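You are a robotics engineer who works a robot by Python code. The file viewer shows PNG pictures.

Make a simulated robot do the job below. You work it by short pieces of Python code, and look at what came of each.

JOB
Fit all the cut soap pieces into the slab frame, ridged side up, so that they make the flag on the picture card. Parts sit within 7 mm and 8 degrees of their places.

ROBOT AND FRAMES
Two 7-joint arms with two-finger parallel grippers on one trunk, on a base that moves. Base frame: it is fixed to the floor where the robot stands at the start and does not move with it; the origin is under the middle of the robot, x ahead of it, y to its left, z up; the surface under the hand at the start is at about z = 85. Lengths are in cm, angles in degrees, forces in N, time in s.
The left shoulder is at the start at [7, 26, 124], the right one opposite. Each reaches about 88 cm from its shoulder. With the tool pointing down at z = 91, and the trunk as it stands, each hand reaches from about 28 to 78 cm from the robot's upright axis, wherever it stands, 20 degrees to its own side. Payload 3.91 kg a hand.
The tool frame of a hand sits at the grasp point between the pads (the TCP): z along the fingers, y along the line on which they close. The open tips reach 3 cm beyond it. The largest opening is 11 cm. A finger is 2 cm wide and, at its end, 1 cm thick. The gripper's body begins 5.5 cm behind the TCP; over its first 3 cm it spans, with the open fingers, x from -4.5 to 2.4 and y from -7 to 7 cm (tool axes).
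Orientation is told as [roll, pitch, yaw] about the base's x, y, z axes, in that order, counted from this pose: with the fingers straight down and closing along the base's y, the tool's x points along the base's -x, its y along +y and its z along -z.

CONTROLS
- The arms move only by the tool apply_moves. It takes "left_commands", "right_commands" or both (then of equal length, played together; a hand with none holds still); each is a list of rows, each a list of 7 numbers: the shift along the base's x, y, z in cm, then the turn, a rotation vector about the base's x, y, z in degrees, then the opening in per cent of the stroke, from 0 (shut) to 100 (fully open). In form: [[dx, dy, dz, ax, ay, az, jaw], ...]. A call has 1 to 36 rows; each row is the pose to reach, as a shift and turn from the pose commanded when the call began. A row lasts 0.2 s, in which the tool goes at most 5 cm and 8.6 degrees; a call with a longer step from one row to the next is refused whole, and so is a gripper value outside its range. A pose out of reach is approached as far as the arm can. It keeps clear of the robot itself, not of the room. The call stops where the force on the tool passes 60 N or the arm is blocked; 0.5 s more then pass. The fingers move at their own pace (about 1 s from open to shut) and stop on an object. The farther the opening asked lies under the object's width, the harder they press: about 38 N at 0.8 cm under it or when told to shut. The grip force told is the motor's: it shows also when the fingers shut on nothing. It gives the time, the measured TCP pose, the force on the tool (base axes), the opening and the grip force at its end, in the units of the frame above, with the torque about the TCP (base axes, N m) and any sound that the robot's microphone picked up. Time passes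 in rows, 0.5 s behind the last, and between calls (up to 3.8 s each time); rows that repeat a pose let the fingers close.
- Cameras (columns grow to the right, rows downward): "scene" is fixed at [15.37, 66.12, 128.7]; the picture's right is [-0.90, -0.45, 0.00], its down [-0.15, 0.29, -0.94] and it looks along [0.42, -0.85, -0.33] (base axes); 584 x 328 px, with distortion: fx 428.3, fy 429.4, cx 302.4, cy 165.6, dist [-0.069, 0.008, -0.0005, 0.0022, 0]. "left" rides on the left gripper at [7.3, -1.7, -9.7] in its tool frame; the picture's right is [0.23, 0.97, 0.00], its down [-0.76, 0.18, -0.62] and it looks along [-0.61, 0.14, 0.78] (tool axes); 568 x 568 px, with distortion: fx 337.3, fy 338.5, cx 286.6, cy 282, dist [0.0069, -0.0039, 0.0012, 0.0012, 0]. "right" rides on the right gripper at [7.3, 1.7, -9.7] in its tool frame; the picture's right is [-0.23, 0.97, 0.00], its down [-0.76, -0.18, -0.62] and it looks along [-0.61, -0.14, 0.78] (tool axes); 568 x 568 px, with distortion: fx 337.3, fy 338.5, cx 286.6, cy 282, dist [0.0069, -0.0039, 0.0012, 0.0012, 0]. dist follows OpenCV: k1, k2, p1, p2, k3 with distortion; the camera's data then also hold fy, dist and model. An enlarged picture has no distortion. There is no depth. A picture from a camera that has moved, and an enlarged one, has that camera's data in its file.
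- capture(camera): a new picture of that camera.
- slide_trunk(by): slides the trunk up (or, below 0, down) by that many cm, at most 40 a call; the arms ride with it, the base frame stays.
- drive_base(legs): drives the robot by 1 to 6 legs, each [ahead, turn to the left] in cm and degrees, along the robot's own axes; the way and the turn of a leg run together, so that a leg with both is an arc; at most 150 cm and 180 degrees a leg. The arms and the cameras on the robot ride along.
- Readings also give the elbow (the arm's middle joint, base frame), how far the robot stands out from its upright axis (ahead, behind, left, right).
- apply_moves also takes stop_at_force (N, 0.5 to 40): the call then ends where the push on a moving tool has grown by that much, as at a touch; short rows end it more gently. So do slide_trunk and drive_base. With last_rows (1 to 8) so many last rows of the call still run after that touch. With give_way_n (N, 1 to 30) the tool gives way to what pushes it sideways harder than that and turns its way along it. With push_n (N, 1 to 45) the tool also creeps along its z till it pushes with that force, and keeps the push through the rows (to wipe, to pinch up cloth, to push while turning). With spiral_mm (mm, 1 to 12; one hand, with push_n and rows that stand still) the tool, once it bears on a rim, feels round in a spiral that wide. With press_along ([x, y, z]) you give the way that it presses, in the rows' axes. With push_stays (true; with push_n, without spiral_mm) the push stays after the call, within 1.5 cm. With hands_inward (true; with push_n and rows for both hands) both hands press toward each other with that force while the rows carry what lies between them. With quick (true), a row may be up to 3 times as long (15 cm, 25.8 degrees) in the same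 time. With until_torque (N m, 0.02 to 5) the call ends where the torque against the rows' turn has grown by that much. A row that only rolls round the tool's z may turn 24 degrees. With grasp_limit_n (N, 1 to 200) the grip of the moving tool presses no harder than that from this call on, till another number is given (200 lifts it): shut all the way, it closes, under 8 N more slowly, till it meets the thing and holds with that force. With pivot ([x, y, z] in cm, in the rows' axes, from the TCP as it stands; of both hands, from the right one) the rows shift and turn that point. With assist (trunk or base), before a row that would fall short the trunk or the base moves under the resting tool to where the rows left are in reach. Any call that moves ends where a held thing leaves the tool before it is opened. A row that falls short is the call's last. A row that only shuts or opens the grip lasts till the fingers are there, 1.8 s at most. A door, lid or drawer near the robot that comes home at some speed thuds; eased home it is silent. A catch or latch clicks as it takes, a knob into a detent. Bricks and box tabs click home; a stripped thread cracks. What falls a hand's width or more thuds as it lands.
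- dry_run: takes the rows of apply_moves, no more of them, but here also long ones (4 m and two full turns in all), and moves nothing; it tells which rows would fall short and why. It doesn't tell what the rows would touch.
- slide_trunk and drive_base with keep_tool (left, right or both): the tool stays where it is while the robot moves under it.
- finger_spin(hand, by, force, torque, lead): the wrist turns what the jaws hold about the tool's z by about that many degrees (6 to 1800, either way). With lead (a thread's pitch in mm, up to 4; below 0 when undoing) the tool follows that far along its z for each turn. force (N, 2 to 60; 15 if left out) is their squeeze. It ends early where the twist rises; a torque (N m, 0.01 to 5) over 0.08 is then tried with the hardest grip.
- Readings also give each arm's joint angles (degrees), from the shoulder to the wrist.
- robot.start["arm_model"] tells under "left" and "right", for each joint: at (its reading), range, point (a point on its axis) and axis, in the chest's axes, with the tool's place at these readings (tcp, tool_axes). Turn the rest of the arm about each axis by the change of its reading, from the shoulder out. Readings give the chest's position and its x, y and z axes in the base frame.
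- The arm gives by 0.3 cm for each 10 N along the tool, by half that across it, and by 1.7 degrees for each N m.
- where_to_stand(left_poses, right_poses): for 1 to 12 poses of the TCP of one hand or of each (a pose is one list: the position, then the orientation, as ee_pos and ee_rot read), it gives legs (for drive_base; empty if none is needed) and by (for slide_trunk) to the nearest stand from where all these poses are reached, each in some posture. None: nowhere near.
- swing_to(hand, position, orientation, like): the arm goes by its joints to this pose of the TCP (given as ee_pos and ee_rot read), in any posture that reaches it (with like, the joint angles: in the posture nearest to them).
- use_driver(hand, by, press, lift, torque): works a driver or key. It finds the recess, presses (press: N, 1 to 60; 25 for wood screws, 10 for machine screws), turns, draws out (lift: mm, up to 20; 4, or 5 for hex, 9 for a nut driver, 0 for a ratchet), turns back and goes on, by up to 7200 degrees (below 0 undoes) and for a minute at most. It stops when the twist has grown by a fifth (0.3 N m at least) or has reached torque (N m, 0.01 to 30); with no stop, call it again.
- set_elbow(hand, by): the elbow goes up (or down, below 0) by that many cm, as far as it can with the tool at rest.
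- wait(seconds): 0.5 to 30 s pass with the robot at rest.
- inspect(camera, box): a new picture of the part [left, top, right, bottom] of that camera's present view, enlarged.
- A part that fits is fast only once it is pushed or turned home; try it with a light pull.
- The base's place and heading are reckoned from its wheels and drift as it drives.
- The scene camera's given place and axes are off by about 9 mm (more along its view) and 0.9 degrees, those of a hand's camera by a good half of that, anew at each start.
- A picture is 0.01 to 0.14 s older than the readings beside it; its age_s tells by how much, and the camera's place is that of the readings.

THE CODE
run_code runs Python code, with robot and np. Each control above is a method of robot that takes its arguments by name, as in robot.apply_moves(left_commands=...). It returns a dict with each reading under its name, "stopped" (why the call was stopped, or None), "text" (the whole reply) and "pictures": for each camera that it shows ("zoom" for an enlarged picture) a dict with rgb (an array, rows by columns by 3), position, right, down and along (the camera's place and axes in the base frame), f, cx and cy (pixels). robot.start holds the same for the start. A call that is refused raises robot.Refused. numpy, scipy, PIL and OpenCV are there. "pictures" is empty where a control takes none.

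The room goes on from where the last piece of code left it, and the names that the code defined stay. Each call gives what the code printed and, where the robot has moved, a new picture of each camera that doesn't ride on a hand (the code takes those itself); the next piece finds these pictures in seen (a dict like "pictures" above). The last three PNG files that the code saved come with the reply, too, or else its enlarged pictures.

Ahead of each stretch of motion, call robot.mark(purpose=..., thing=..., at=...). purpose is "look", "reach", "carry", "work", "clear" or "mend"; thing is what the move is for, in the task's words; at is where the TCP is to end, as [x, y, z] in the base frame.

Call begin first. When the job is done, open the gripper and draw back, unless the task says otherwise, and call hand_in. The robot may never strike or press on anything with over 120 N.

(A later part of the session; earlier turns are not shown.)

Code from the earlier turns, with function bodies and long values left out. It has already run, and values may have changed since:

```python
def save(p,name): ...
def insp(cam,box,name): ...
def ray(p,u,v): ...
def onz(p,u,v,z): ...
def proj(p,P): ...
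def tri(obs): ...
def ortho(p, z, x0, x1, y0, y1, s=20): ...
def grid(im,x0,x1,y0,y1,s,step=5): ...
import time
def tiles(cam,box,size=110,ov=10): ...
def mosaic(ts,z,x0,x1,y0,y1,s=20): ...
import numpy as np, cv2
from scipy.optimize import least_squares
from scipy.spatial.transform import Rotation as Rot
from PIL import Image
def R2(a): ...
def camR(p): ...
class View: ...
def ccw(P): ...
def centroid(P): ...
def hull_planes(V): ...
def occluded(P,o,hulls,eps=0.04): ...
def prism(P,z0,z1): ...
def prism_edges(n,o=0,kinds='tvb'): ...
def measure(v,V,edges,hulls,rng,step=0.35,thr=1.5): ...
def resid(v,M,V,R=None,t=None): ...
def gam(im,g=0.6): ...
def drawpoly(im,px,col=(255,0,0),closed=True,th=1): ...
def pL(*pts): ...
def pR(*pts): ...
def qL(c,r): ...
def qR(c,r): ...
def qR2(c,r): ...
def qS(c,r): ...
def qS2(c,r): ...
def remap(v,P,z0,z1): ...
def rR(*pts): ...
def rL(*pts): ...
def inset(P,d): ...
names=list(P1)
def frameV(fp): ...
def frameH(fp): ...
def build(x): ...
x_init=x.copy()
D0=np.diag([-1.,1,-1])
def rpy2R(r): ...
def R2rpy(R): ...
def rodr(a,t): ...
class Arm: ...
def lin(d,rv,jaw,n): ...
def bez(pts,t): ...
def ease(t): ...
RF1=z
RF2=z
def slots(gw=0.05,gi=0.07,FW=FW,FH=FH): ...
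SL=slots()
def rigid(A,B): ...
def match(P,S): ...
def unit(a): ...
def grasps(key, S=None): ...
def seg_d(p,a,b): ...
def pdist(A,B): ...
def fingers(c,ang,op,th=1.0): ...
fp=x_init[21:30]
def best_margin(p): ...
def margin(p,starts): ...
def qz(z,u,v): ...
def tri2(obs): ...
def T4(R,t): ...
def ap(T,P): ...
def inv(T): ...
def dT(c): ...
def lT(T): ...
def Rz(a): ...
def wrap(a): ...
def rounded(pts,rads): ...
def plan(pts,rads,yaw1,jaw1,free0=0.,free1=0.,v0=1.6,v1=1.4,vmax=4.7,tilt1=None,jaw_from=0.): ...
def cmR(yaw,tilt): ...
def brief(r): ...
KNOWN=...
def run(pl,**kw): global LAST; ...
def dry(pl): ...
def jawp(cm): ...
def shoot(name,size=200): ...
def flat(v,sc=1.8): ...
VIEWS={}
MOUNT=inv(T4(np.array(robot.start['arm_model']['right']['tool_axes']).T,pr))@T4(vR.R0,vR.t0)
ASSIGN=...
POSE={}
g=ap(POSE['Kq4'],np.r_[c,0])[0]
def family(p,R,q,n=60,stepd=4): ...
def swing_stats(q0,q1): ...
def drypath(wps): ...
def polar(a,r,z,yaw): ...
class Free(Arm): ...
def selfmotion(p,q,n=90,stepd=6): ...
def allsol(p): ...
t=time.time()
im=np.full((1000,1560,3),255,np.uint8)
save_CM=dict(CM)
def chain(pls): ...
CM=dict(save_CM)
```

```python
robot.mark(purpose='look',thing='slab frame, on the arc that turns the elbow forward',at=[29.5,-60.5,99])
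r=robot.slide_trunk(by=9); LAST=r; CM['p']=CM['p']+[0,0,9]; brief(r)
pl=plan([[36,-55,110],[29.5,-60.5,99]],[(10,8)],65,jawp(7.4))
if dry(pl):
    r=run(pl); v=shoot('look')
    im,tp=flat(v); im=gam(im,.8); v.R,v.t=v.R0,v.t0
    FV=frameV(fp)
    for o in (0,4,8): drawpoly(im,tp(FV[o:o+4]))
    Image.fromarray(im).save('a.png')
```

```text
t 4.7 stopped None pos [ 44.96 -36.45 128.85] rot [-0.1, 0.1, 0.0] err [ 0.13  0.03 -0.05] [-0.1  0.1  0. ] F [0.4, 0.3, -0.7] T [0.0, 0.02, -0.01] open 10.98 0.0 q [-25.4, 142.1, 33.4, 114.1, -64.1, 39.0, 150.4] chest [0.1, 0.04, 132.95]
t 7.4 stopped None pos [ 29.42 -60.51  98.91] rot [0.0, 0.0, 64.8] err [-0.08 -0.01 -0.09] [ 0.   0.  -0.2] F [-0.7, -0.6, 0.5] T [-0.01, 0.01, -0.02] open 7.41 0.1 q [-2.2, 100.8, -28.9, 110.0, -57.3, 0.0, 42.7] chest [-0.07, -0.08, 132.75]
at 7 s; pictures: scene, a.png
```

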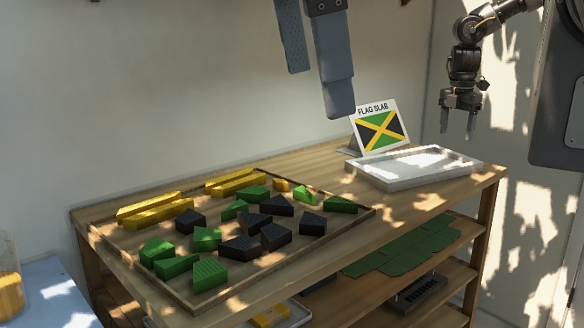

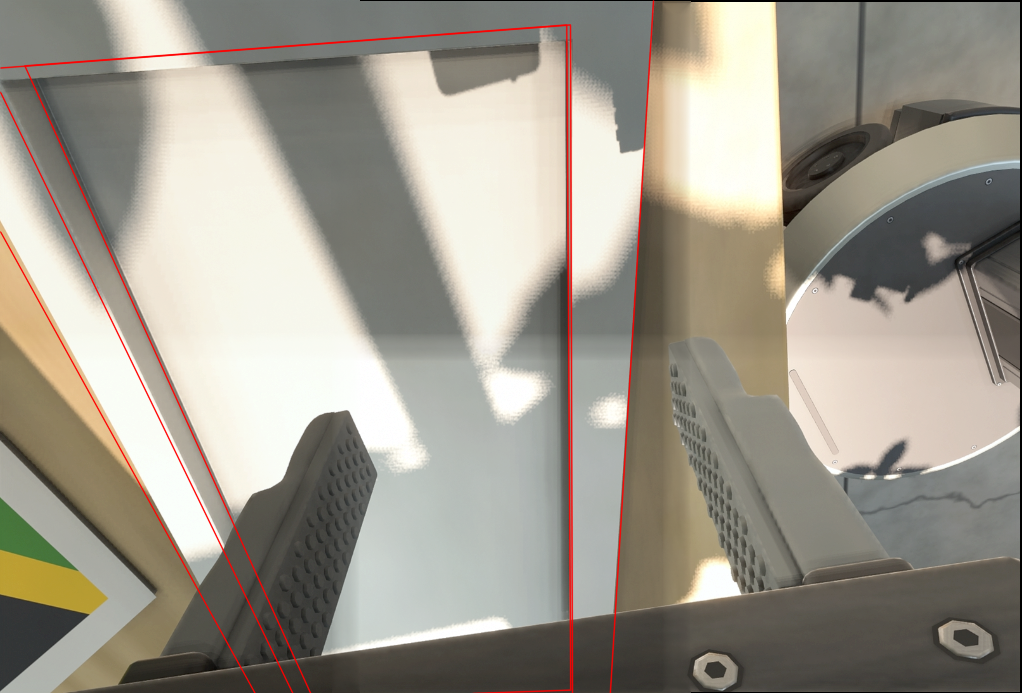

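```python
pl=plan([[48,-35,99],np.r_[g[:2],96.5]],[(15,15)],105.5,jawp(7.4))
if dry(pl):
    robot.mark(purpose='reach',thing='black trapezoid soap piece',at=[float(g[0]),float(g[1]),90.1])
    r=run(pl); v=shoot('Kq4_pre')
    im,tp=flat(v); im=gam(im,.8)
    for n in names: drawpoly(im,tp(ap(POSE[n],np.c_[SL[ASSIGN[n]],np.zeros(len(SL[ASSIGN[n]]))])))
    Image.fromarray(im).save('a.png')
```

```text
t 11.8 stopped None pos [49.78 -7.81 96.37] rot [0.2, 0.1, 105.6] err [-0.04  0.1  -0.13] [-0.15  0.17  0.1 ] F [0.7, -0.5, 0.2] T [0.01, 0.0, 0.02] open 7.41 0.2 q [89.0, 9.1, -110.4, 92.8, -69.7, -1.9, 67.9] chest [-0.07, -0.07, 133.13]
at 12 s; pictures: scene, a.png
```

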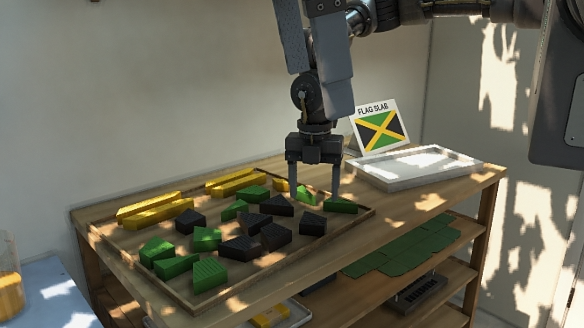

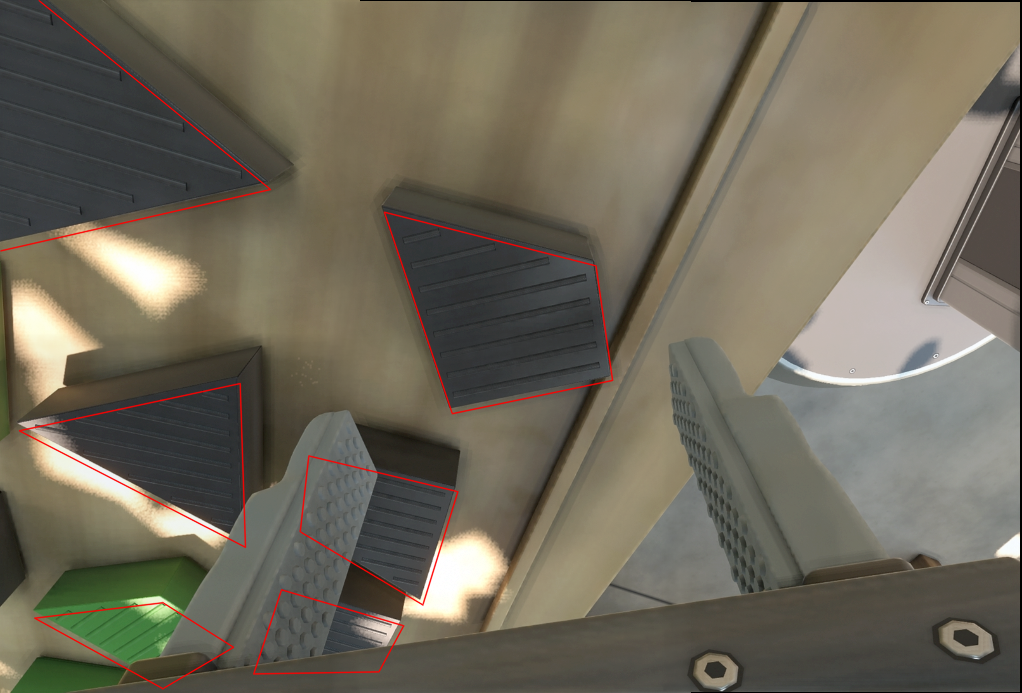

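```python
src4=r'''
def piece_local(n):
    P=ccw(SL[ASSIGN[n]]); return prism(P,-2.56,0)
def frame_local(): return frameV([0,0,0,FD['W'],FD['H'],FD['w'],0,-FD['dep'],-FD['hgt']])
def objects(poses):
    O={}
    for n,T in poses.items():
        if n=='F':
            Vl=frame_local(); E=prism_edges(4,0,'tvb')+prism_edges(4,8,'tv')
            hs=[]
            for Hh in frameH([0,0,0,FD['W'],FD['H'],FD['w'],0,-FD['dep'],-FD['hgt']]):
                N=Hh[:,:3]@T[:3,:3].T; hs.append(np.c_[N,Hh[:,3]-N@T[:3,3]])
        else:
            Vl=piece_local(n); E=prism_edges(len(Vl)//2); hs=[hull_planes(ap(T,Vl))]
        O[n]=(Vl,E,hs)
    return O
def finger_hulls(v):
    T=T4(v.R,v.t)@inv(HE); hs=[]
    for sg in (1,-1):
        for z0,z1,th in ((0.3,3.1,1.2),(-6,0.9,1.9)):
            hs.append(hull_planes(ap(T,[[x,sg*(v.op/2+y),z] for x in (-1.3,1.3) for y in (-0.15,th) for z in (z0,z1)])))
    return hs
def assemble(v,poses):
    O=objects(poses); Vl=[];E=[];own=[];k=0;hs=finger_hulls(v) if hasattr(v,'op') else []
    for n,(V,e,h) in O.items():
        Vl.append(V);E+=[(a+k,b+k,c) for a,b,c in e];own+=[n]*len(V);k+=len(V);hs+=h
    return np.concatenate(Vl),E,np.array(own),hs
def place_all(Vl,own,poses):
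    V=Vl.copy()
    for n,T in poses.items(): m=own==n; V[m]=ap(T,Vl[m])
    return V
def near(v,poses,rad=24):
    c=(T4(v.R,v.t)@inv(HE))[:3,3]
    return {n:T for n,T in poses.items() if np.linalg.norm(ap(T,piece_local(n).mean(0) if n!='F' else np.zeros(3))[0,:2]-c[:2])<(rad if n!='F' else rad+15)}
def coarse(v,poses,only=None,rng=0.9,rots=(0,)):
    """best xy shift (and turn) of the listed objects"""
    if not hasattr(v,'G'):
        im=gam(flat(v)[0],.6).astype(np.float32); im=cv2.GaussianBlur(im,(0,0),1.3)-cv2.GaussianBlur(im,(0,0),5)*.7
        v.G=(cv2.Sobel(im,cv2.CV_32F,1,0)/8,cv2.Sobel(im,cv2.CV_32F,0,1)/8)
    Vl,E,own,hs=assemble(v,poses); V=place_all(Vl,own,poses); P=[];D=[];Wt=[]
    for a,b,c in E:
        if only is not None and own[a] not in only: continue
        n=max(2,int(np.linalg.norm(V[a]-V[b])/0.3)); t=((np.arange(n)+.5)/n)[:,None]
        P.append(V[a]*(1-t)+V[b]*t); D.append(np.tile(V[b]-V[a],(n,1))); Wt+=[1 if c=='t' else .6]*n
    P,D,Wt=np.concatenate(P),np.concatenate(D),np.array(Wt); q,d=v.norm(P); px=(q*337.3+[286.6,282])
    ok=(d>1)&(px[:,0]>5)&(px[:,0]<563)&(px[:,1]>5)&(px[:,1]<380); ok[ok]=~occluded(P[ok],v.t,hs); ok[ok]=~v.masked(q[ok])
    P,D,Wt=P[ok],D[ok],Wt[ok]
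    if len(P)<5: return np.eye(4),0
    ta=v.norm(P+D*.01)[0]-v.norm(P)[0]; ta/=np.linalg.norm(ta,axis=1)[:,None]; nn=np.c_[-ta[:,1],ta[:,0]]
    c=P.mean(0); gs=np.arange(-rng,rng+.01,0.05); sh=np.array([[a,b,0] for a in gs for b in gs]); best=(-1,None)
    for th in rots:
        Pp=((P-c)@Rz(th).T+c)[None]+sh[:,None]; uv=((v.norm(Pp.reshape(-1,3))[0]*337.3+[286.6,282])*1.8).reshape(len(sh),-1,2).astype(np.float32)
        gx=cv2.remap(v.G[0],uv[...,0],uv[...,1],cv2.INTER_LINEAR); gy=cv2.remap(v.G[1],uv[...,0],uv[...,1],cv2.INTER_LINEAR)
        gn=np.linalg.norm(gx*nn[None,:,0:1]+gy*nn[None,:,1:2],axis=2)-np.linalg.norm(gx*ta[None,:,0:1]+gy*ta[None,:,1:2],axis=2)
        sc=(np.sqrt(np.clip(gn,0,4))*Wt).mean(1); i=sc.argmax()
        if sc[i]>best[0]: best=(sc[i],T4(Rz(th),c-Rz(th)@c+sh[i]))
    return best[1],best[0]
def about(T,n,c):
    """pose T moved by c (world axes) about the object's middle"""
    m=ap(T,np.r_[centroid(ccw(SL[ASSIGN[n]])),0] if n!='F' else np.zeros(3))[0]; D=dT(c)
    return T4(D[:3,:3],m-D[:3,:3]@m+c[:3])@T
def fit(v,poses,free={},camsig=(.3,.3,.3,.3,.3,.3),ranges=(0.25,0.15,0.09,0.06),kinds='tv',verbose=True):
    """free: name -> six sigmas (0 = fixed). Sets the view's pose, returns poses and sigmas."""
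    poses=dict(poses); P0_=dict(poses); C0=T4(v.R,v.t); fr=[n for n in free if n in poses]
    sg=np.concatenate([camsig]+[free[n] for n in fr]).astype(float); act=sg>0; x=np.zeros(act.sum())
    piv=(C0@inv(HE))[:3,3]
    def unpack(x):
        y=np.zeros(len(sg)); y[act]=x*sg[act]; D=dT(y[:6]); C=T4(D[:3,:3],piv-D[:3,:3]@piv+y[:3])@C0
        ps=dict(P0_)
        for i,n in enumerate(fr): ps[n]=about(P0_[n],n,y[6+6*i:12+6*i])
        return C,ps,y
    for rng in ranges:
        C,poses,y=unpack(x); v.R,v.t=C[:3,:3],C[:3,3]
        Vl,E,own,hs=assemble(v,poses); E=[e for e in E if e[2] in kinds]
        M=measure(v,place_all(Vl,own,poses),E,hs,rng,step=0.3,thr=1.0)
        if len(M)==0: print('no edges'); return poses,{}
        w=np.minimum(M[:,8]/3,1)**.5*np.array([1 if E[int(k)][2]=='t' else .6 for k in M[:,9]])
        sc=max(0.012,rng*0.15)
        def f(x):
            C,ps,_=unpack(x); r=resid(v,M,place_all(Vl,own,ps),C[:3,:3],C[:3,3])/sc
            return np.r_[x,np.sign(r)*np.sqrt(np.log1p(r*r))*w*sc/0.025]
        o=least_squares(f,x,max_nfev=15); x=o.x
    C,poses,y=unpack(x); v.R,v.t=C[:3,:3],C[:3,3]; v.M=M; v.poses=dict(poses); v.own=own; v.E=E; v.Vl=Vl
    r=resid(v,M,place_all(Vl,own,poses)); v.res=r; sd=np.zeros(len(sg)); sd[act]=np.sqrt(np.diag(np.linalg.inv(o.jac.T@o.jac)))*sg[act]
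    ow=own[M[:,0].astype(int)]
    if verbose:
        print(v.name,'cam',y[:6].round(2),'sd',sd[:6].round(2),' '.join('%s:%d/%d(%.3f)'%(n,(np.abs(r[ow==n])<.025).sum(),(ow==n).sum(),np.median(np.abs(r[ow==n]))) for n in poses if (ow==n).sum()>3))
    return poses,{n:(y[6+6*i:12+6*i],sd[6+6*i:12+6*i],int(((ow==n)&(np.abs(r)<.03)).sum())) for i,n in enumerate(fr)}
def setC(v,C): v.R,v.t=C[:3,:3].copy(),C[:3,3].copy()
def getC(v): return T4(v.R,v.t)
def show(v,poses=None,name='a.png',sc=1.8,extra=()):
    im,tp=flat(v,sc); im=gam(im,.75).copy(); poses=poses or v.poses
    Vl,E,own,hs=assemble(v,poses); V=place_all(Vl,own,poses)
    for a,b,c in E:
        if c=='b': continue
        n=max(3,int(np.linalg.norm(V[a]-V[b])/0.25)); t=np.linspace(0,1,n)[:,None]; P=V[a]*(1-t)+V[b]*t
        ok=(v.norm(P)[1]>1)&~occluded(P,v.t,hs)
        for p in tp(P[ok]):
            if abs(p).max()<3000: cv2.circle(im,(int(p[0]*16),int(p[1]*16)),14,(255,0,0) if c=='t' else (0,0,255),-1,cv2.LINE_AA,4)
    for P in extra: drawpoly(im,tp(P),(0,255,255))
    Image.fromarray(im).save(name)
'''
open('fit.py','w').write(src4); exec(src4)
FD=dict(W=32.30,H=16.185,w=2.186,dep=1.57,hgt=2.77)
POSE['F']=T4(Rz(fp[2]),[fp[0],fp[1],fp[6]])
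HE=MOUNT.copy()
v=VIEWS['Kq4_pre']; setC(v,v.C0); ps=near(v,POSE)
D,sc=coarse(v,ps); print(lT(D).round(2),sc); setC(v,inv(D)@getC(v))
ps,inf=fit(v,ps,camsig=(.5,.5,.5,.6,.6,.6)); show(v,name='a.png')
v=VIEWS['look']; setC(v,v.C0); ps={'F':POSE['F']}
D,sc=coarse(v,ps); print(lT(D).round(2),sc); setC(v,inv(D)@getC(v))
ps,inf=fit(v,ps,camsig=(.5,.5,.5,.6,.6,.6),kinds='tvb'); show(v,name='b.png')
for v in VIEWS.values(): print(v.name,lT(inv(v.C0)@getC(v)).round(2))
print(x_init[6:12].round(2))
```

```text
[ 0.05 -0.2   0.    0.    0.    0.  ] 1.2517488698620436
Kq4_pre cam [-0.1  -0.09  0.03  0.26 -0.43  0.2 ] sd [0.01 0.01 0.01 0.06 0.06 0.03] Gq3:41/47(0.005) Kq2:8/11(0.012) Kq3:38/39(0.009) Kq4:68/77(0.007) Kt1:48/76(0.018) Kt2:47/48(0.006)
[0.2  0.25 0.   0.   0.   0.  ] 1.567030662360315
look cam [-0.01 -0.09  0.21  0.28 -0.19  0.2 ] sd [0.02 0.02 0.03 0.08 0.1  0.02] F:426/503(0.005)
look [-0.08 -0.26 -0.41 -0.34  0.14 -0.14]
Kq4_pre [ 0.19  0.06  0.04 -0.24 -0.21 -0.43]
[ 0.01  0.19 -0.11 -0.42 -0.21 -0.4 ]
at 12 s; pictures: a.png, b.png
```

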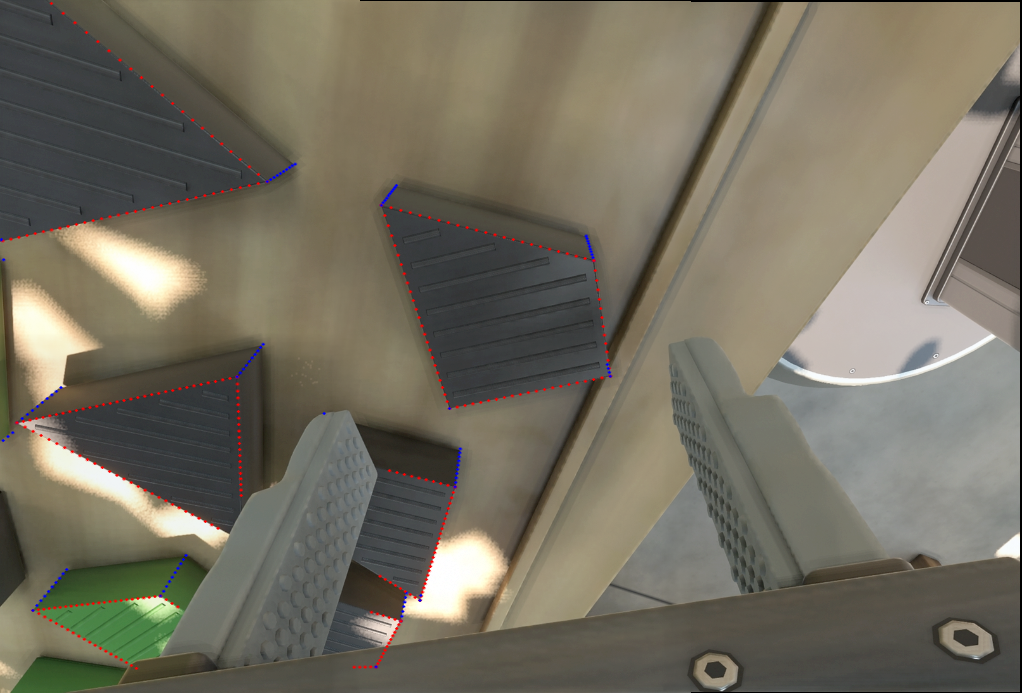

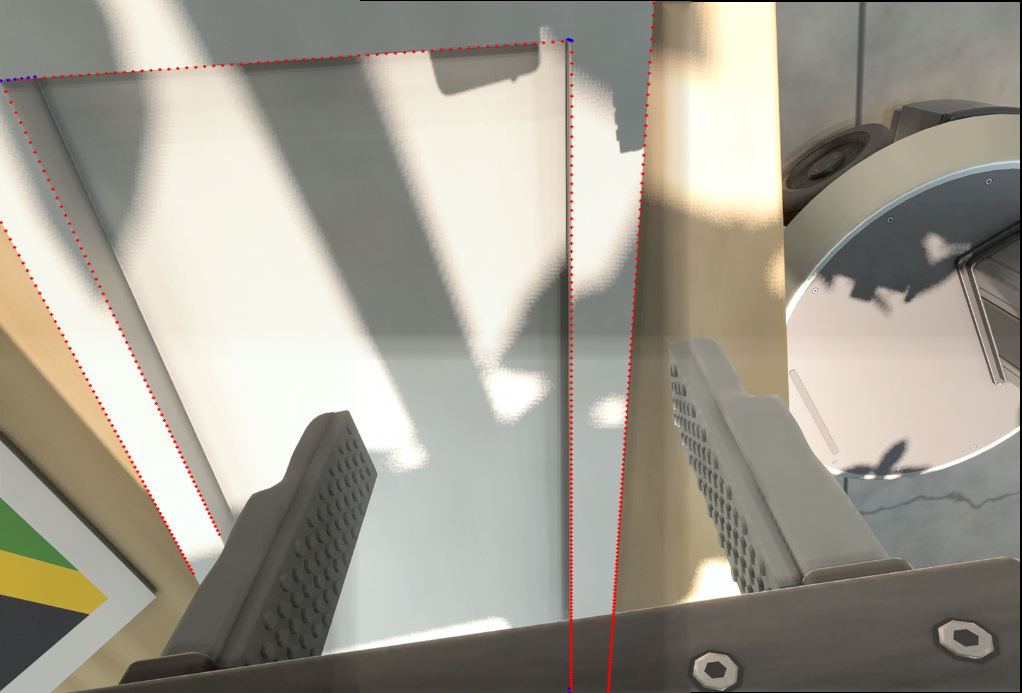

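```python
HE=MOUNT@dT(np.array([0.1,0.1,-0.05,-0.3,-0.15,-0.35]))
f1=robot.inspect(camera='right',box=[350,170,445,265])['pictures']['zoom']; f2=robot.inspect(camera='right',box=[145,210,240,305])['pictures']['zoom']
Image.fromarray(np.hstack([f2['rgb'],f1['rgb']])).save('a.png')
def pair(qa,qb,op,HE):
    def f(x):
        P=ap(inv(HE),[[x[0],x[1]+op/2,x[2]],[x[0],x[1]-op/2,x[2]]]); return ((P[:,:2]/P[:,2:])-[qa,qb]).ravel()*15
    o=least_squares(f,[0,0,3]); return o.x.round(2),o.fun.round(3)
print(pair(qz(RF1,85,318),qz(RF2,442,263),10.98,HE),pair(qz(RF1,87,97),qz(RF2,353,95),10.98,HE))
```

```text
(array([-0.75, -0.1 ,  2.59]), array([-0.012, -0.064,  0.013,  0.071])) (array([ 1.23, -0.08,  2.65]), array([-0.003, -0.016,  0.004,  0.017]))
at 12 s; pictures: a.png
```

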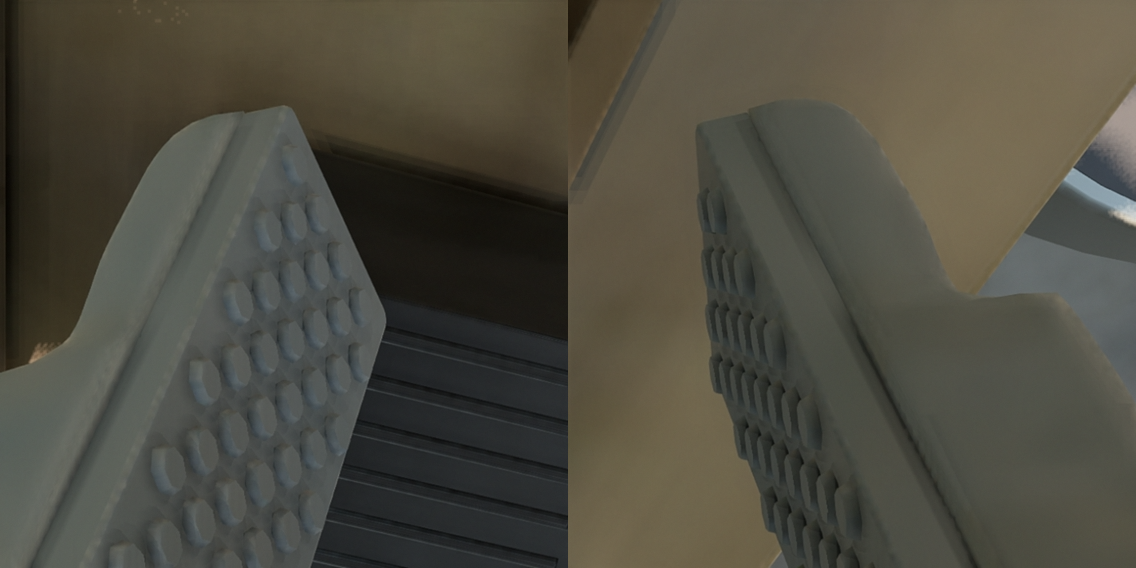

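```python
obs=[(qz(RF1,88,99),10.98,1,0),(qz(RF2,353,98),10.98,-1,0),(qz(f1,130,126),7.41,1,0),(qz(f2,289,105),7.41,-1,0),(qz(RF1,85,318),10.98,1,1),(qz(RF2,442,263),10.98,-1,1),(qz(f2,386,320),7.41,-1,1)]
def f(x):
    r=[]
    for q,op,sg,k in obs:
        P=ap(inv(HE),[x[k],x[2]+sg*(op/2+x[4]),x[3]])[0]; r+=list((P[:2]/P[2]-q)*15)
    return r
o=least_squares(f,[1,-1,0,3,0]); print(o.x.round(2),o.fun.round(3))
v=VIEWS['Kq4_pre']; Tt=getC(v)@inv(HE); print(Tt[:3,3],R2rpy(Tt[:3,:3]),g)
```

```text
[ 1.16 -0.81 -0.1   2.73  0.05] [-0.004 -0.004 -0.002  0.019 -0.013 -0.021 -0.01   0.019 -0.005 -0.093
  0.026  0.044  0.014  0.048]
[49.6601287  -7.86290338 96.26685964] [-5.75252041e-03  7.76885740e-02  1.05614308e+02] [49.81622565 -7.91100829 88.15935267]
at 12 s; pictures: none, as the robot has not moved
```

```python
HE=inv(T4(np.eye(3),[0.17,-0.1,0]))@HE; TIP=2.75
def toolpose(v): return getC(v)@inv(HE)
def yaw_of(R): return R2rpy(R)[2]
def grasp_pose(n,gi,depth,yaw_near,T=None,shift=(0,0)):
    c,a,w,lab=grasps(ASSIGN[n])[gi]; T=POSE[n] if T is None else T
    p=ap(T,np.r_[c+np.array(shift),0])[0]; p[2]+=TIP-depth
    y=a+np.degrees(np.arctan2(T[1,0],T[0,0]))-90; y+=180*np.round((yaw_near-y)/180)
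    return p,y,w
def rel_target(v,p,yaw):
    """command that brings the tool from where view v saw it to p, yaw in the model"""
    Tt=toolpose(v); ym=yaw_of(Tt[:3,:3]); return CM['p']+Rz(DYAW)@(p-Tt[:3,3]), CM['yaw']+wrap(yaw-ym)
DYAW=0.
v=VIEWS['Kq4_pre']; ps,inf=fit(v,near(v,POSE),free={'Kq4':(.1,.1,0,0,0,1)},ranges=(.1,.06)); print(inf); POSE['Kq4']=ps['Kq4']
p,y,w=grasp_pose('Kq4',0,0.9,105); pc,yc=rel_target(v,p,y); print(p,y,pc,yc)
pl=plan([pc],[],yc,jawp(7.0),v0=2,v1=.8)
r=run(pl,stop_at_force=8)
v=shoot('Kq4_at'); setC(v,T4(Rz(y)@D0,p)@HE); ps,inf=fit(v,near(v,POSE)); Tt=toolpose(v); print(Tt[:3,3]-p,R2rpy(Tt[:3,:3])); show(v)
```

```text
Kq4_pre cam [ 0.01 -0.01 -0.01  0.05  0.01  0.05] sd [0.01 0.01 0.01 0.07 0.06 0.04] Gq3:37/37(0.002) Kq2:10/13(0.012) Kq3:40/41(0.006) Kq4:66/77(0.005) Kt1:43/69(0.015) Kt2:47/48(0.007)
{'Kq4': (array([ 0.01423018, -0.01839376,  0.        ,  0.        ,  0.        ,
        0.16983304]), array([0.00916192, 0.00896261, 0.        , 0.        , 0.        ,
       0.13532134]), 70)}
[49.82953681 -7.93040441 90.00935267] 105.66467255392223 [49.82973396 -7.82908646 90.2565332 ] 105.50270168173844
t 14.7 stopped None pos [49.74 -7.92 90.26] rot [0.2, 0.1, 105.6] err [-0.09 -0.09  0.  ] [-0.15  0.17  0.1 ] F [-0.5, 0.4, -0.4] T [-0.01, 0.01, 0.03] open 6.99 0.0 q [82.5, 7.6, -113.2, 86.2, -65.6, -5.8, 63.3] chest [-0.05, -0.08, 133.13]
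Kq4_at cam [-0.01 -0.07  0.11  0.22  0.2   0.21] sd [0.01 0.01 0.02 0.11 0.09 0.07] Kq3:6/13(0.027) Kq4:65/76(0.008) Kt1:38/43(0.007) Kt2:23/24(0.004)
[-0.01117246 -0.07083251  0.11049027] [  0.13167069  -0.26285885 105.87846995]
at 15 s; pictures: scene, a.png
```

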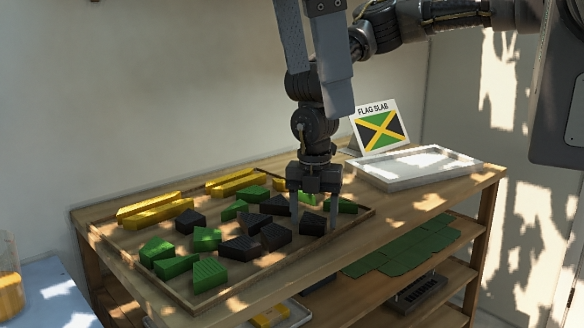

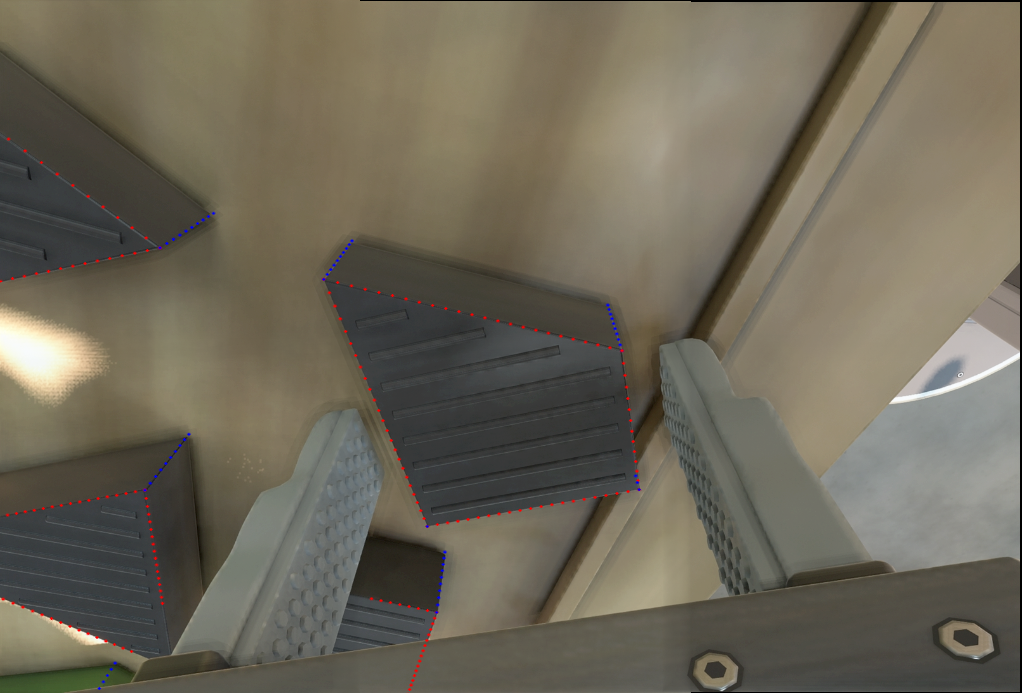

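```python
def close(lim=20):
    pl=dict(rows=[[0,0,0,0,0,0,0.]],p=CM['p'].copy(),yaw=CM['yaw'],jaw=0.,tilt=CM['tilt'])
    return run(pl,grasp_limit_n=lim)
r=close(20)
v0=v; v=shoot('Kq4_grip'); setC(v,getC(v0)); ps,inf=fit(v,near(v,POSE),free={'Kq4':(.2,.2,0.02,0.5,0.5,2)}); print(inf); show(v)
INH=inv(toolpose(v))@ps['Kq4']; print('in hand',ap(INH,piece_local('Kq4')[:4]).round(2))
```

```text
t 16.1 stopped None pos [49.74 -7.94 90.31] rot [0.2, 0.2, 105.6] err [-0.09 -0.11  0.05] [-0.25  0.14  0.1 ] F [-0.5, 0.8, 1.6] T [0.01, 0.0, -0.01] open 5.38 18.5 q [82.6, 7.6, -113.1, 86.3, -65.7, -5.8, 63.3] chest [-0.05, -0.07, 133.13]
    left_mean force : [-0.07, 0.0, 0.06]
    right_mean force : [-0.3, -0.04, 0.18]
Kq4_grip cam [-0.01 -0.02  0.07 -0.12  0.   -0.02] sd [0.02 0.02 0.03 0.18 0.12 0.11] Kq3:3/10(0.040) Kq4:53/55(0.004) Kt1:52/55(0.006) Kt2:24/24(0.003)
{'Kq4': (array([-0.03516003, -0.02628496, -0.00527955, -0.41545205,  0.04244797,
        0.32790756]), array([0.02164218, 0.01739048, 0.01854219, 0.27015234, 0.42756455,
       0.28556622]), 54)}
in hand [[ 1.45  2.69  2.03]
 [ 4.15 -2.73  2.  ]
 [-2.27 -2.72  2.06]
 [-2.25  2.7   2.06]]
at 16 s; pictures: scene, a.png
```

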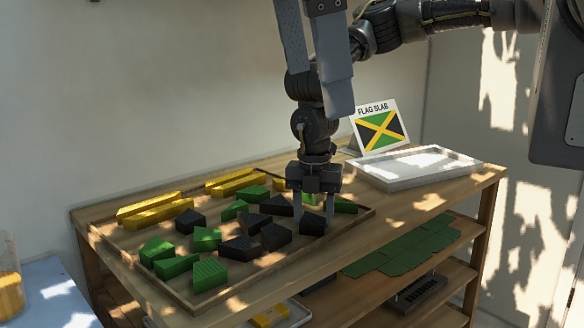

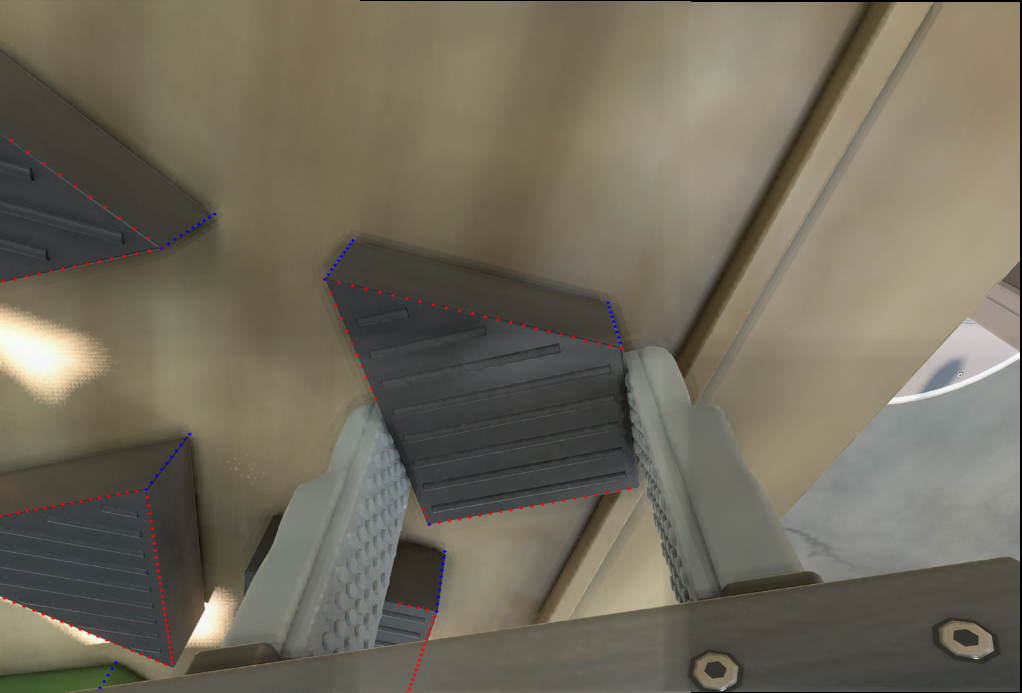

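```python
KNOWN|={'left_mean force'}
TOP=1.15   # top of a seated piece over the rim
def slot_pose(n,d=(0,0,0)):
    return about(POSE['F']@T4(np.eye(3),[d[0],d[1],TOP]),n,np.array([0,0,0,0,0,d[2]]))
def offs(v): return v.cmd[:3,3]-Rz(DYAW)@toolpose(v)[:3,3]
OFF={'frame':offs(VIEWS['look']),'tray':offs(VIEWS['Kq4_grip'])}; print(OFF)
def carry_plan(n,yaw_near,hover=3.7,via=None,zc=97.5):
    Tt=slot_pose(n)@inv(INH); y=yaw_of(Tt[:3,:3])+DYAW; y+=360*np.round((yaw_near-y)/360)
    p=Rz(DYAW)@Tt[:3,3]+OFF['frame']; ph=p+[0,0,hover]; zc=max(zc,ph[2]+1.5)
    pts=[np.r_[CM['p'][:2],zc]]+([np.r_[w,zc] for w in via] if via is not None else [])+[np.r_[ph[:2],zc],ph]
    rads=[(zc-CM['p'][2]-3.4,7)]+[(14,14)]*(len(pts)-3)+[(8,zc-ph[2])]
    return plan(pts,rads,y,0.,free0=4.0,free1=1.0,v0=1.3,v1=1.2),p
pl,p=carry_plan('Kq4',145,hover=3.0); print(len(pl['rows']),pl['yaw'],p)
def look_held(n,tag,placed,insig=(.03,.03,.03,.4,.4,.4)):
    v=shoot(n+'_'+tag)
    Tt=T4(Rz(-DYAW)@v.read[:3,:3],Rz(-DYAW)@(CM['p']-OFF['frame'])); setC(v,Tt@HE)
    ps=near(v,{k:POSE[k] for k in ['F']+placed}); st=list(ps); ps[n]=Tt@INH
    D,sc=coarse(v,ps,only=st,rng=0.7); setC(v,inv(D)@getC(v)); ps[n]=toolpose(v)@INH
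    return v,ps
if dry(pl):
    robot.mark(purpose='carry',thing='black trapezoid soap piece',at=[float(a) for a in p])
    r=run(pl); v,ps=look_held('Kq4','hover',[]); show(v,ps)
```

```text
{'frame': array([ 0.19610574,  0.67740842, -0.00283553]), 'tray': array([0.02603416, 0.19541239, 0.06494883])}
13 144.97203605842 [ 49.39794234 -46.64573498  91.0449098 ]
t 19.3 stopped None pos [ 49.27 -46.73  94.15] rot [0.2, 0.2, 144.5] err [-0.13 -0.08  0.11] [-0.28 -0.05 -0.47] F [-0.1, -0.2, -0.5] T [0.06, -0.01, -0.01] open 5.36 18.1 q [94.3, 54.4, -125.1, 91.1, -58.5, 1.6, -18.1] chest [-0.05, -0.09, 133.11]
at 19 s; pictures: scene, a.png
```

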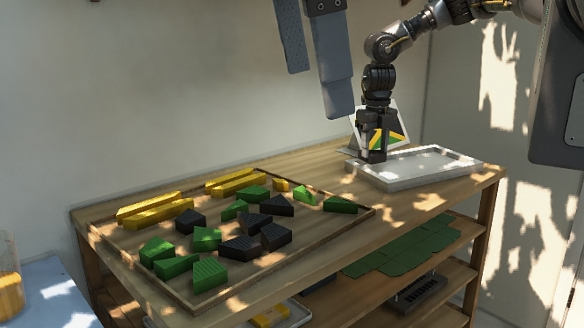

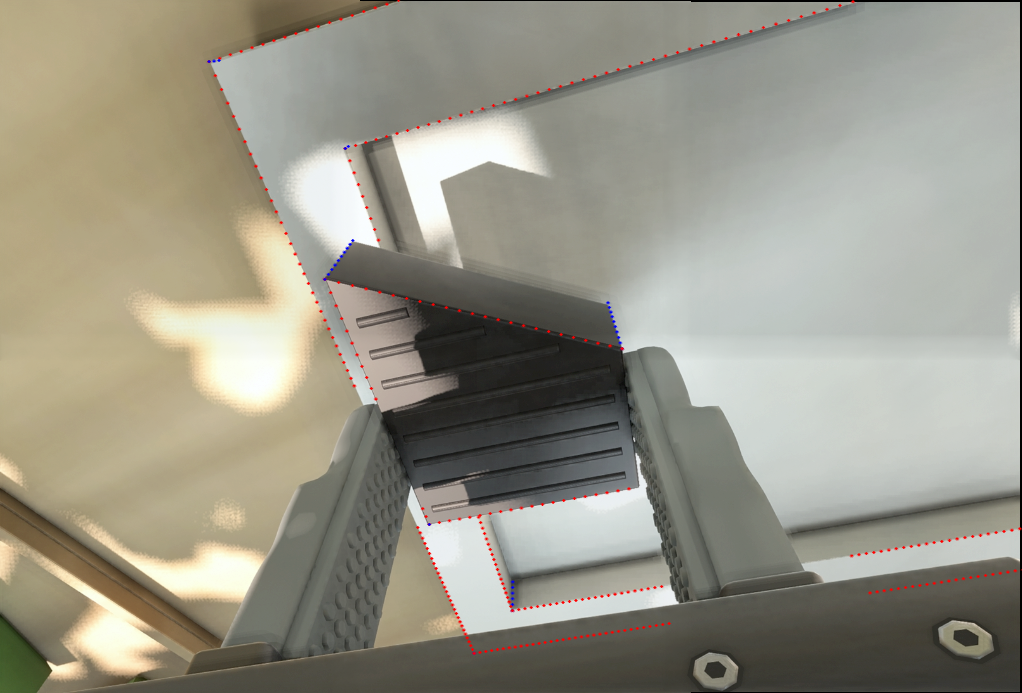

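```python
src4=src4.replace("kinds='tv',verbose=True):","kinds='tv',verbose=True,skip=(),only=None):").replace("E=[e for e in E if e[2] in kinds]","E=[e for e in E if e[2] in kinds and own[e[0]] not in skip and (only is None or own[e[0]] in only)]")
exec(src4)
def dev(T,n):
    """offset of a piece from its slot in the frame's axes: dx, dy, dz, tilt x, tilt y, turn"""
    D=inv(POSE['F']@T4(np.eye(3),[0,0,TOP]))@T; m=np.r_[centroid(ccw(SL[ASSIGN[n]])),0]
    return np.r_[ap(D,m)[0]-m,Rot.from_matrix(D[:3,:3]).as_rotvec(degrees=True)]
def solve_held(v,ps,n,free={},camsig=(.3,.3,.2,.25,.25,.4)):
    ps,inf=fit(v,ps,free=free,camsig=camsig,skip=(n,)); ps[n]=toolpose(v)@INH
    ps,i2=fit(v,ps,free={n:(.1,.1,.02,.5,.5,1)},camsig=(0,)*6,only=(n,),ranges=(.15,.08,.05))
    Tt=toolpose(v); print('slip',i2[n][0].round(2),'tool rpy',R2rpy(Tt[:3,:3]).round(2),'offs',offs(v).round(2),'\ndev',dev(ps[n],n).round(3))
    return ps
v=VIEWS['Kq4_hover']; ps=solve_held(v,ps,'Kq4'); show(v,ps)
print(lT(inv(v.C0)@getC(v)).round(2))
z=robot.inspect(camera='right',box=[150,50,250,150])['pictures']['zoom']; save(z,'b.png')
```

```text
Kq4_hover cam [ 0.01 -0.01  0.03  0.01  0.06  0.13] sd [0.01 0.01 0.02 0.07 0.08 0.03] F:136/148(0.004)
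Kq4_hover cam [0. 0. 0. 0. 0. 0.] sd [0. 0. 0. 0. 0. 0.] Kq4:52/56(0.005)
slip [ 0.02 -0.01  0.01  0.49  0.43 -0.14] tool rpy [2.3000e-01 1.4000e-01 1.4463e+02] offs [ 0.09  0.49 -0.03] 
dev [-0.204  0.029  3.037  0.048 -0.063 -0.479]
[ 0.36 -0.11 -0.12 -0.33 -0.09 -0.43]
at 19 s; pictures: a.png, b.png
```

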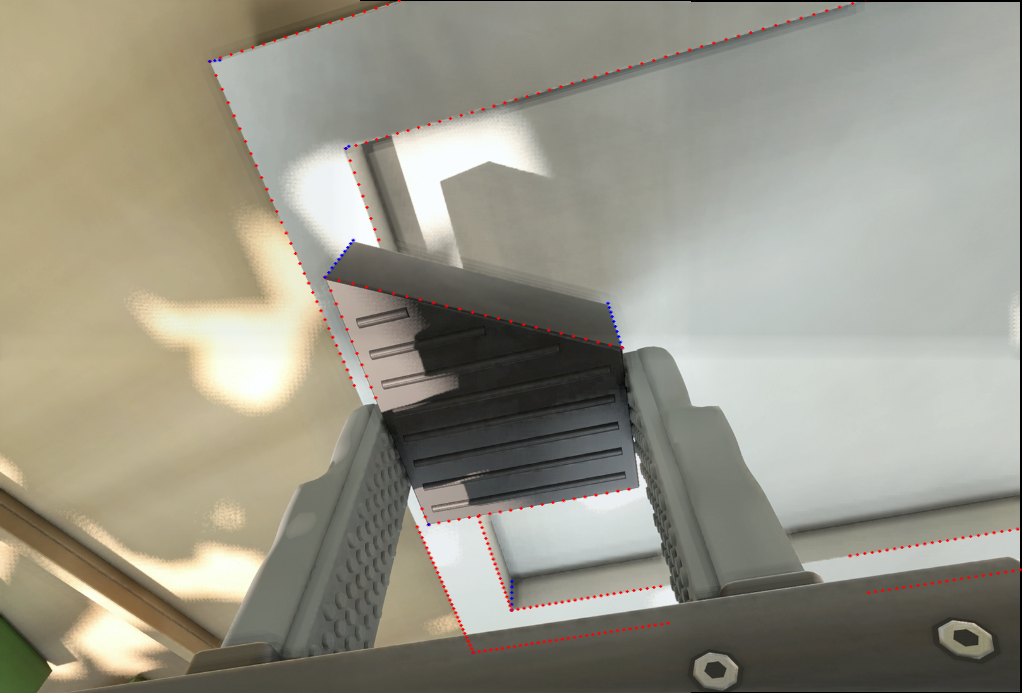

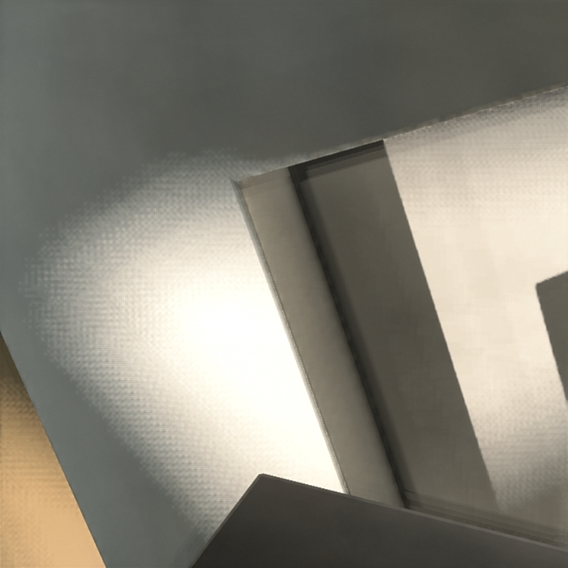

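```python
def corr_cmd(v,ps,n,d=(0,0,0),dz=0.,tilt_gain=0.):
    """command that takes the held piece to its slot (+d), dz over seated"""
    Tp=ps[n]; Tt=toolpose(v); goal=slot_pose(n,d); m=np.r_[centroid(ccw(SL[ASSIGN[n]])),-1.3]
    rv=Rot.from_matrix(goal[:3,:3]@Tp[:3,:3].T).as_rotvec(degrees=True); rv[:2]*=tilt_gain
    Rc=Rot.from_rotvec(rv,degrees=True).as_matrix()
    p=ap(goal,m)[0]+[0,0,dz]+Rc@(Tt[:3,3]-ap(Tp,m)[0])
    return CM['p']+Rz(DYAW)@(p-Tt[:3,3]),CM['yaw']+rv[2],CM['tilt']+(Rz(DYAW)@rv)[:2]
def down_plan(pc,yc,tc,first=0.9,step=0.9):
    """sideways correction in the first row, then straight down"""
    dz=CM['p'][2]-pc[2]; first=min(first,dz*0.5); n=max(1,int(np.ceil((dz-first)/step)))
    rv=Rot.from_matrix(cmR(yc,tc)@cmR(CM['yaw'],CM['tilt']).T).as_rotvec(degrees=True); d=pc-CM['p']
    rows=[[float(a) for a in (d[0],d[1],-z,*rv,CM['jaw'])] for z in np.linspace(first,dz,n+1)]
    return dict(rows=rows,p=pc.copy(),yaw=yc,jaw=CM['jaw'],tilt=tc)
def relook(n,tag,v0,ps0,**kw):
    v=shoot(n+'_'+tag); T0=toolpose(v0)
    dR=Rz(-DYAW)@v.cmd[:3,:3]@v0.cmd[:3,:3].T@Rz(DYAW)
    Tt=T4(dR@T0[:3,:3],T0[:3,3]+Rz(-DYAW)@(v.cmd[:3,3]-v0.cmd[:3,3])); setC(v,Tt@HE)
    ps=dict(ps0); ps[n]=Tt@INH
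    D,sc=coarse(v,ps,only=[k for k in ps if k!=n],rng=0.3); setC(v,inv(D)@getC(v)); ps[n]=toolpose(v)@INH
    return v,solve_held(v,ps,n,**kw)
INH=inv(toolpose(v))@ps['Kq4']
pc,yc,tc=corr_cmd(v,ps,'Kq4',d=(0.08,0,0),dz=0.5); print(pc-CM['p'],yc-CM['yaw'])
r=run(down_plan(pc,yc,tc,first=.5),stop_at_force=5)
v,ps=relook('Kq4','low',v,ps); show(v,ps)
```

```text
[-0.18665349 -0.21784177 -2.53748096] 0.4792926309501695
t 20.8 stopped None pos [ 49.08 -46.93  91.51] rot [0.2, 0.1, 145.3] err [-0.13 -0.07  0.  ] [-0.22  0.03 -0.15] F [0.3, -0.3, -0.1] T [0.01, 0.03, -0.01] open 5.36 18.2 q [91.0, 54.0, -124.3, 88.9, -56.6, 1.1, -20.2] chest [0.1, -0.11, 132.4]
Kq4_low cam [ 0.02 -0.   -0.07  0.26  0.14  0.27] sd [0.01 0.02 0.05 0.19 0.2  0.05] F:99/101(0.002)
Kq4_low cam [0. 0. 0. 0. 0. 0.] sd [0. 0. 0. 0. 0. 0.] Kq4:54/55(0.009)
slip [-0.    0.   -0.   -0.06  0.04  0.34] tool rpy [ 9.0000e-02 -1.2000e-01  1.4538e+02] offs [0.01 0.49 0.04] 
dev [ 0.027  0.045  0.424 -0.215 -0.001  0.608]
at 21 s; pictures: scene, a.png
```

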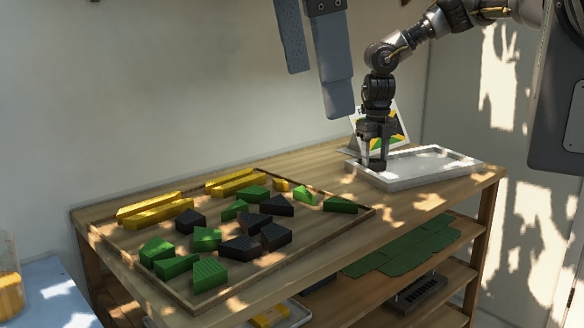

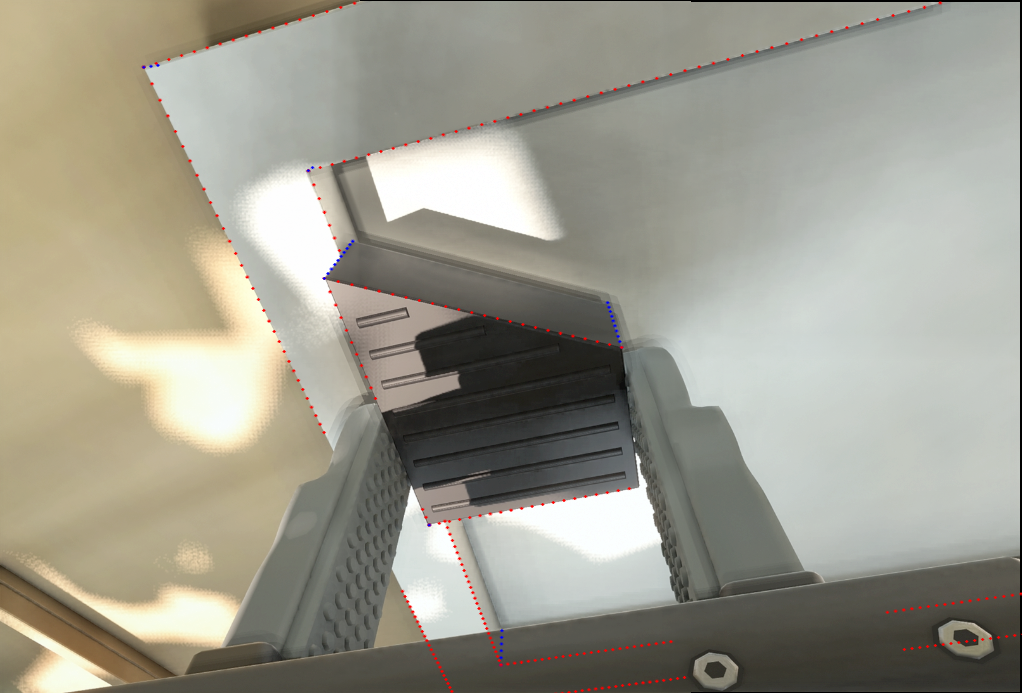

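```python
pc,yc,tc=corr_cmd(v,ps,'Kq4',d=(0.0,0,0.25),dz=-0.15); print(pc-CM['p'],yc-CM['yaw'])
r=run(down_plan(pc,yc,tc,first=.15,step=.2),stop_at_force=3)
print(r['text'][:400])
v,ps=relook('Kq4','set',v,ps); show(v,ps)
```

```text
[-0.01763557  0.04759288 -0.57391152] -0.3584639838198598
t 22.4 stopped stopped in row 4 (right hand): the force on the tool changed by as much as was asked; the commanded pose now lies on the row's line, as far along as the tool got pos [ 49.17 -46.83  90.98] rot [0.2, 0.2, 145.3] err [-0.02 -0.01  0.05] [-0.28 -0.05  0.21] F [-0.6, -0.2, 0.2] T [-0.02, -0.01, -0.05] open 5.36 18.3 q [90.3, 53.8, -124.3, 88.6, -56.1, 0.9, -20.3] chest [0.07, -0.09, 132.4]
    stopped in row 4 (right hand) : the force on the tool changed by as much as was asked; the commanded pose now lies on the row's line, as far along as the tool got
time: 22.4
left_ee_pos: [30.81, 33.64, 126.22]
left_ee_rot: [-8.0, 13.1, 40.0]
left_ft_force: [-0.6, 0.2, -0.2]
left_torque: [-0.01, 0.0, 0.01]
left_opening: 10.99
left_finger_force: 0.0
left_joint angles: [155.5, 64.9, -122.7, 140.2, -73.5, 46.2, -150.5]
left_elbow: [16.07, 59.24, 148.47]
right_ee_pos: [49.17, -46.83, 90.98]
right_ee_rot: [0.2, 0.2, 145.3]
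right_ft_force: [-0.6, -0.2, 0.2]
right_
Kq4_set cam [-0.03 -0.05  0.12  0.07 -0.06  0.14] sd [0.01 0.02 0.05 0.19 0.2  0.05] F:94/98(0.002)
Kq4_set cam [0. 0. 0. 0. 0. 0.] sd [0. 0. 0. 0. 0. 0.] Kq4:51/55(0.008)
slip [ 0.    0.01 -0.   -0.03  0.06  0.3 ] tool rpy [ 0.0000e+00 -1.2000e-01  1.4537e+02] offs [-0.    0.49 -0.07] 
dev [ 0.006  0.008  0.013 -0.244  0.103  0.556]
at 22 s; pictures: scene, a.png
```

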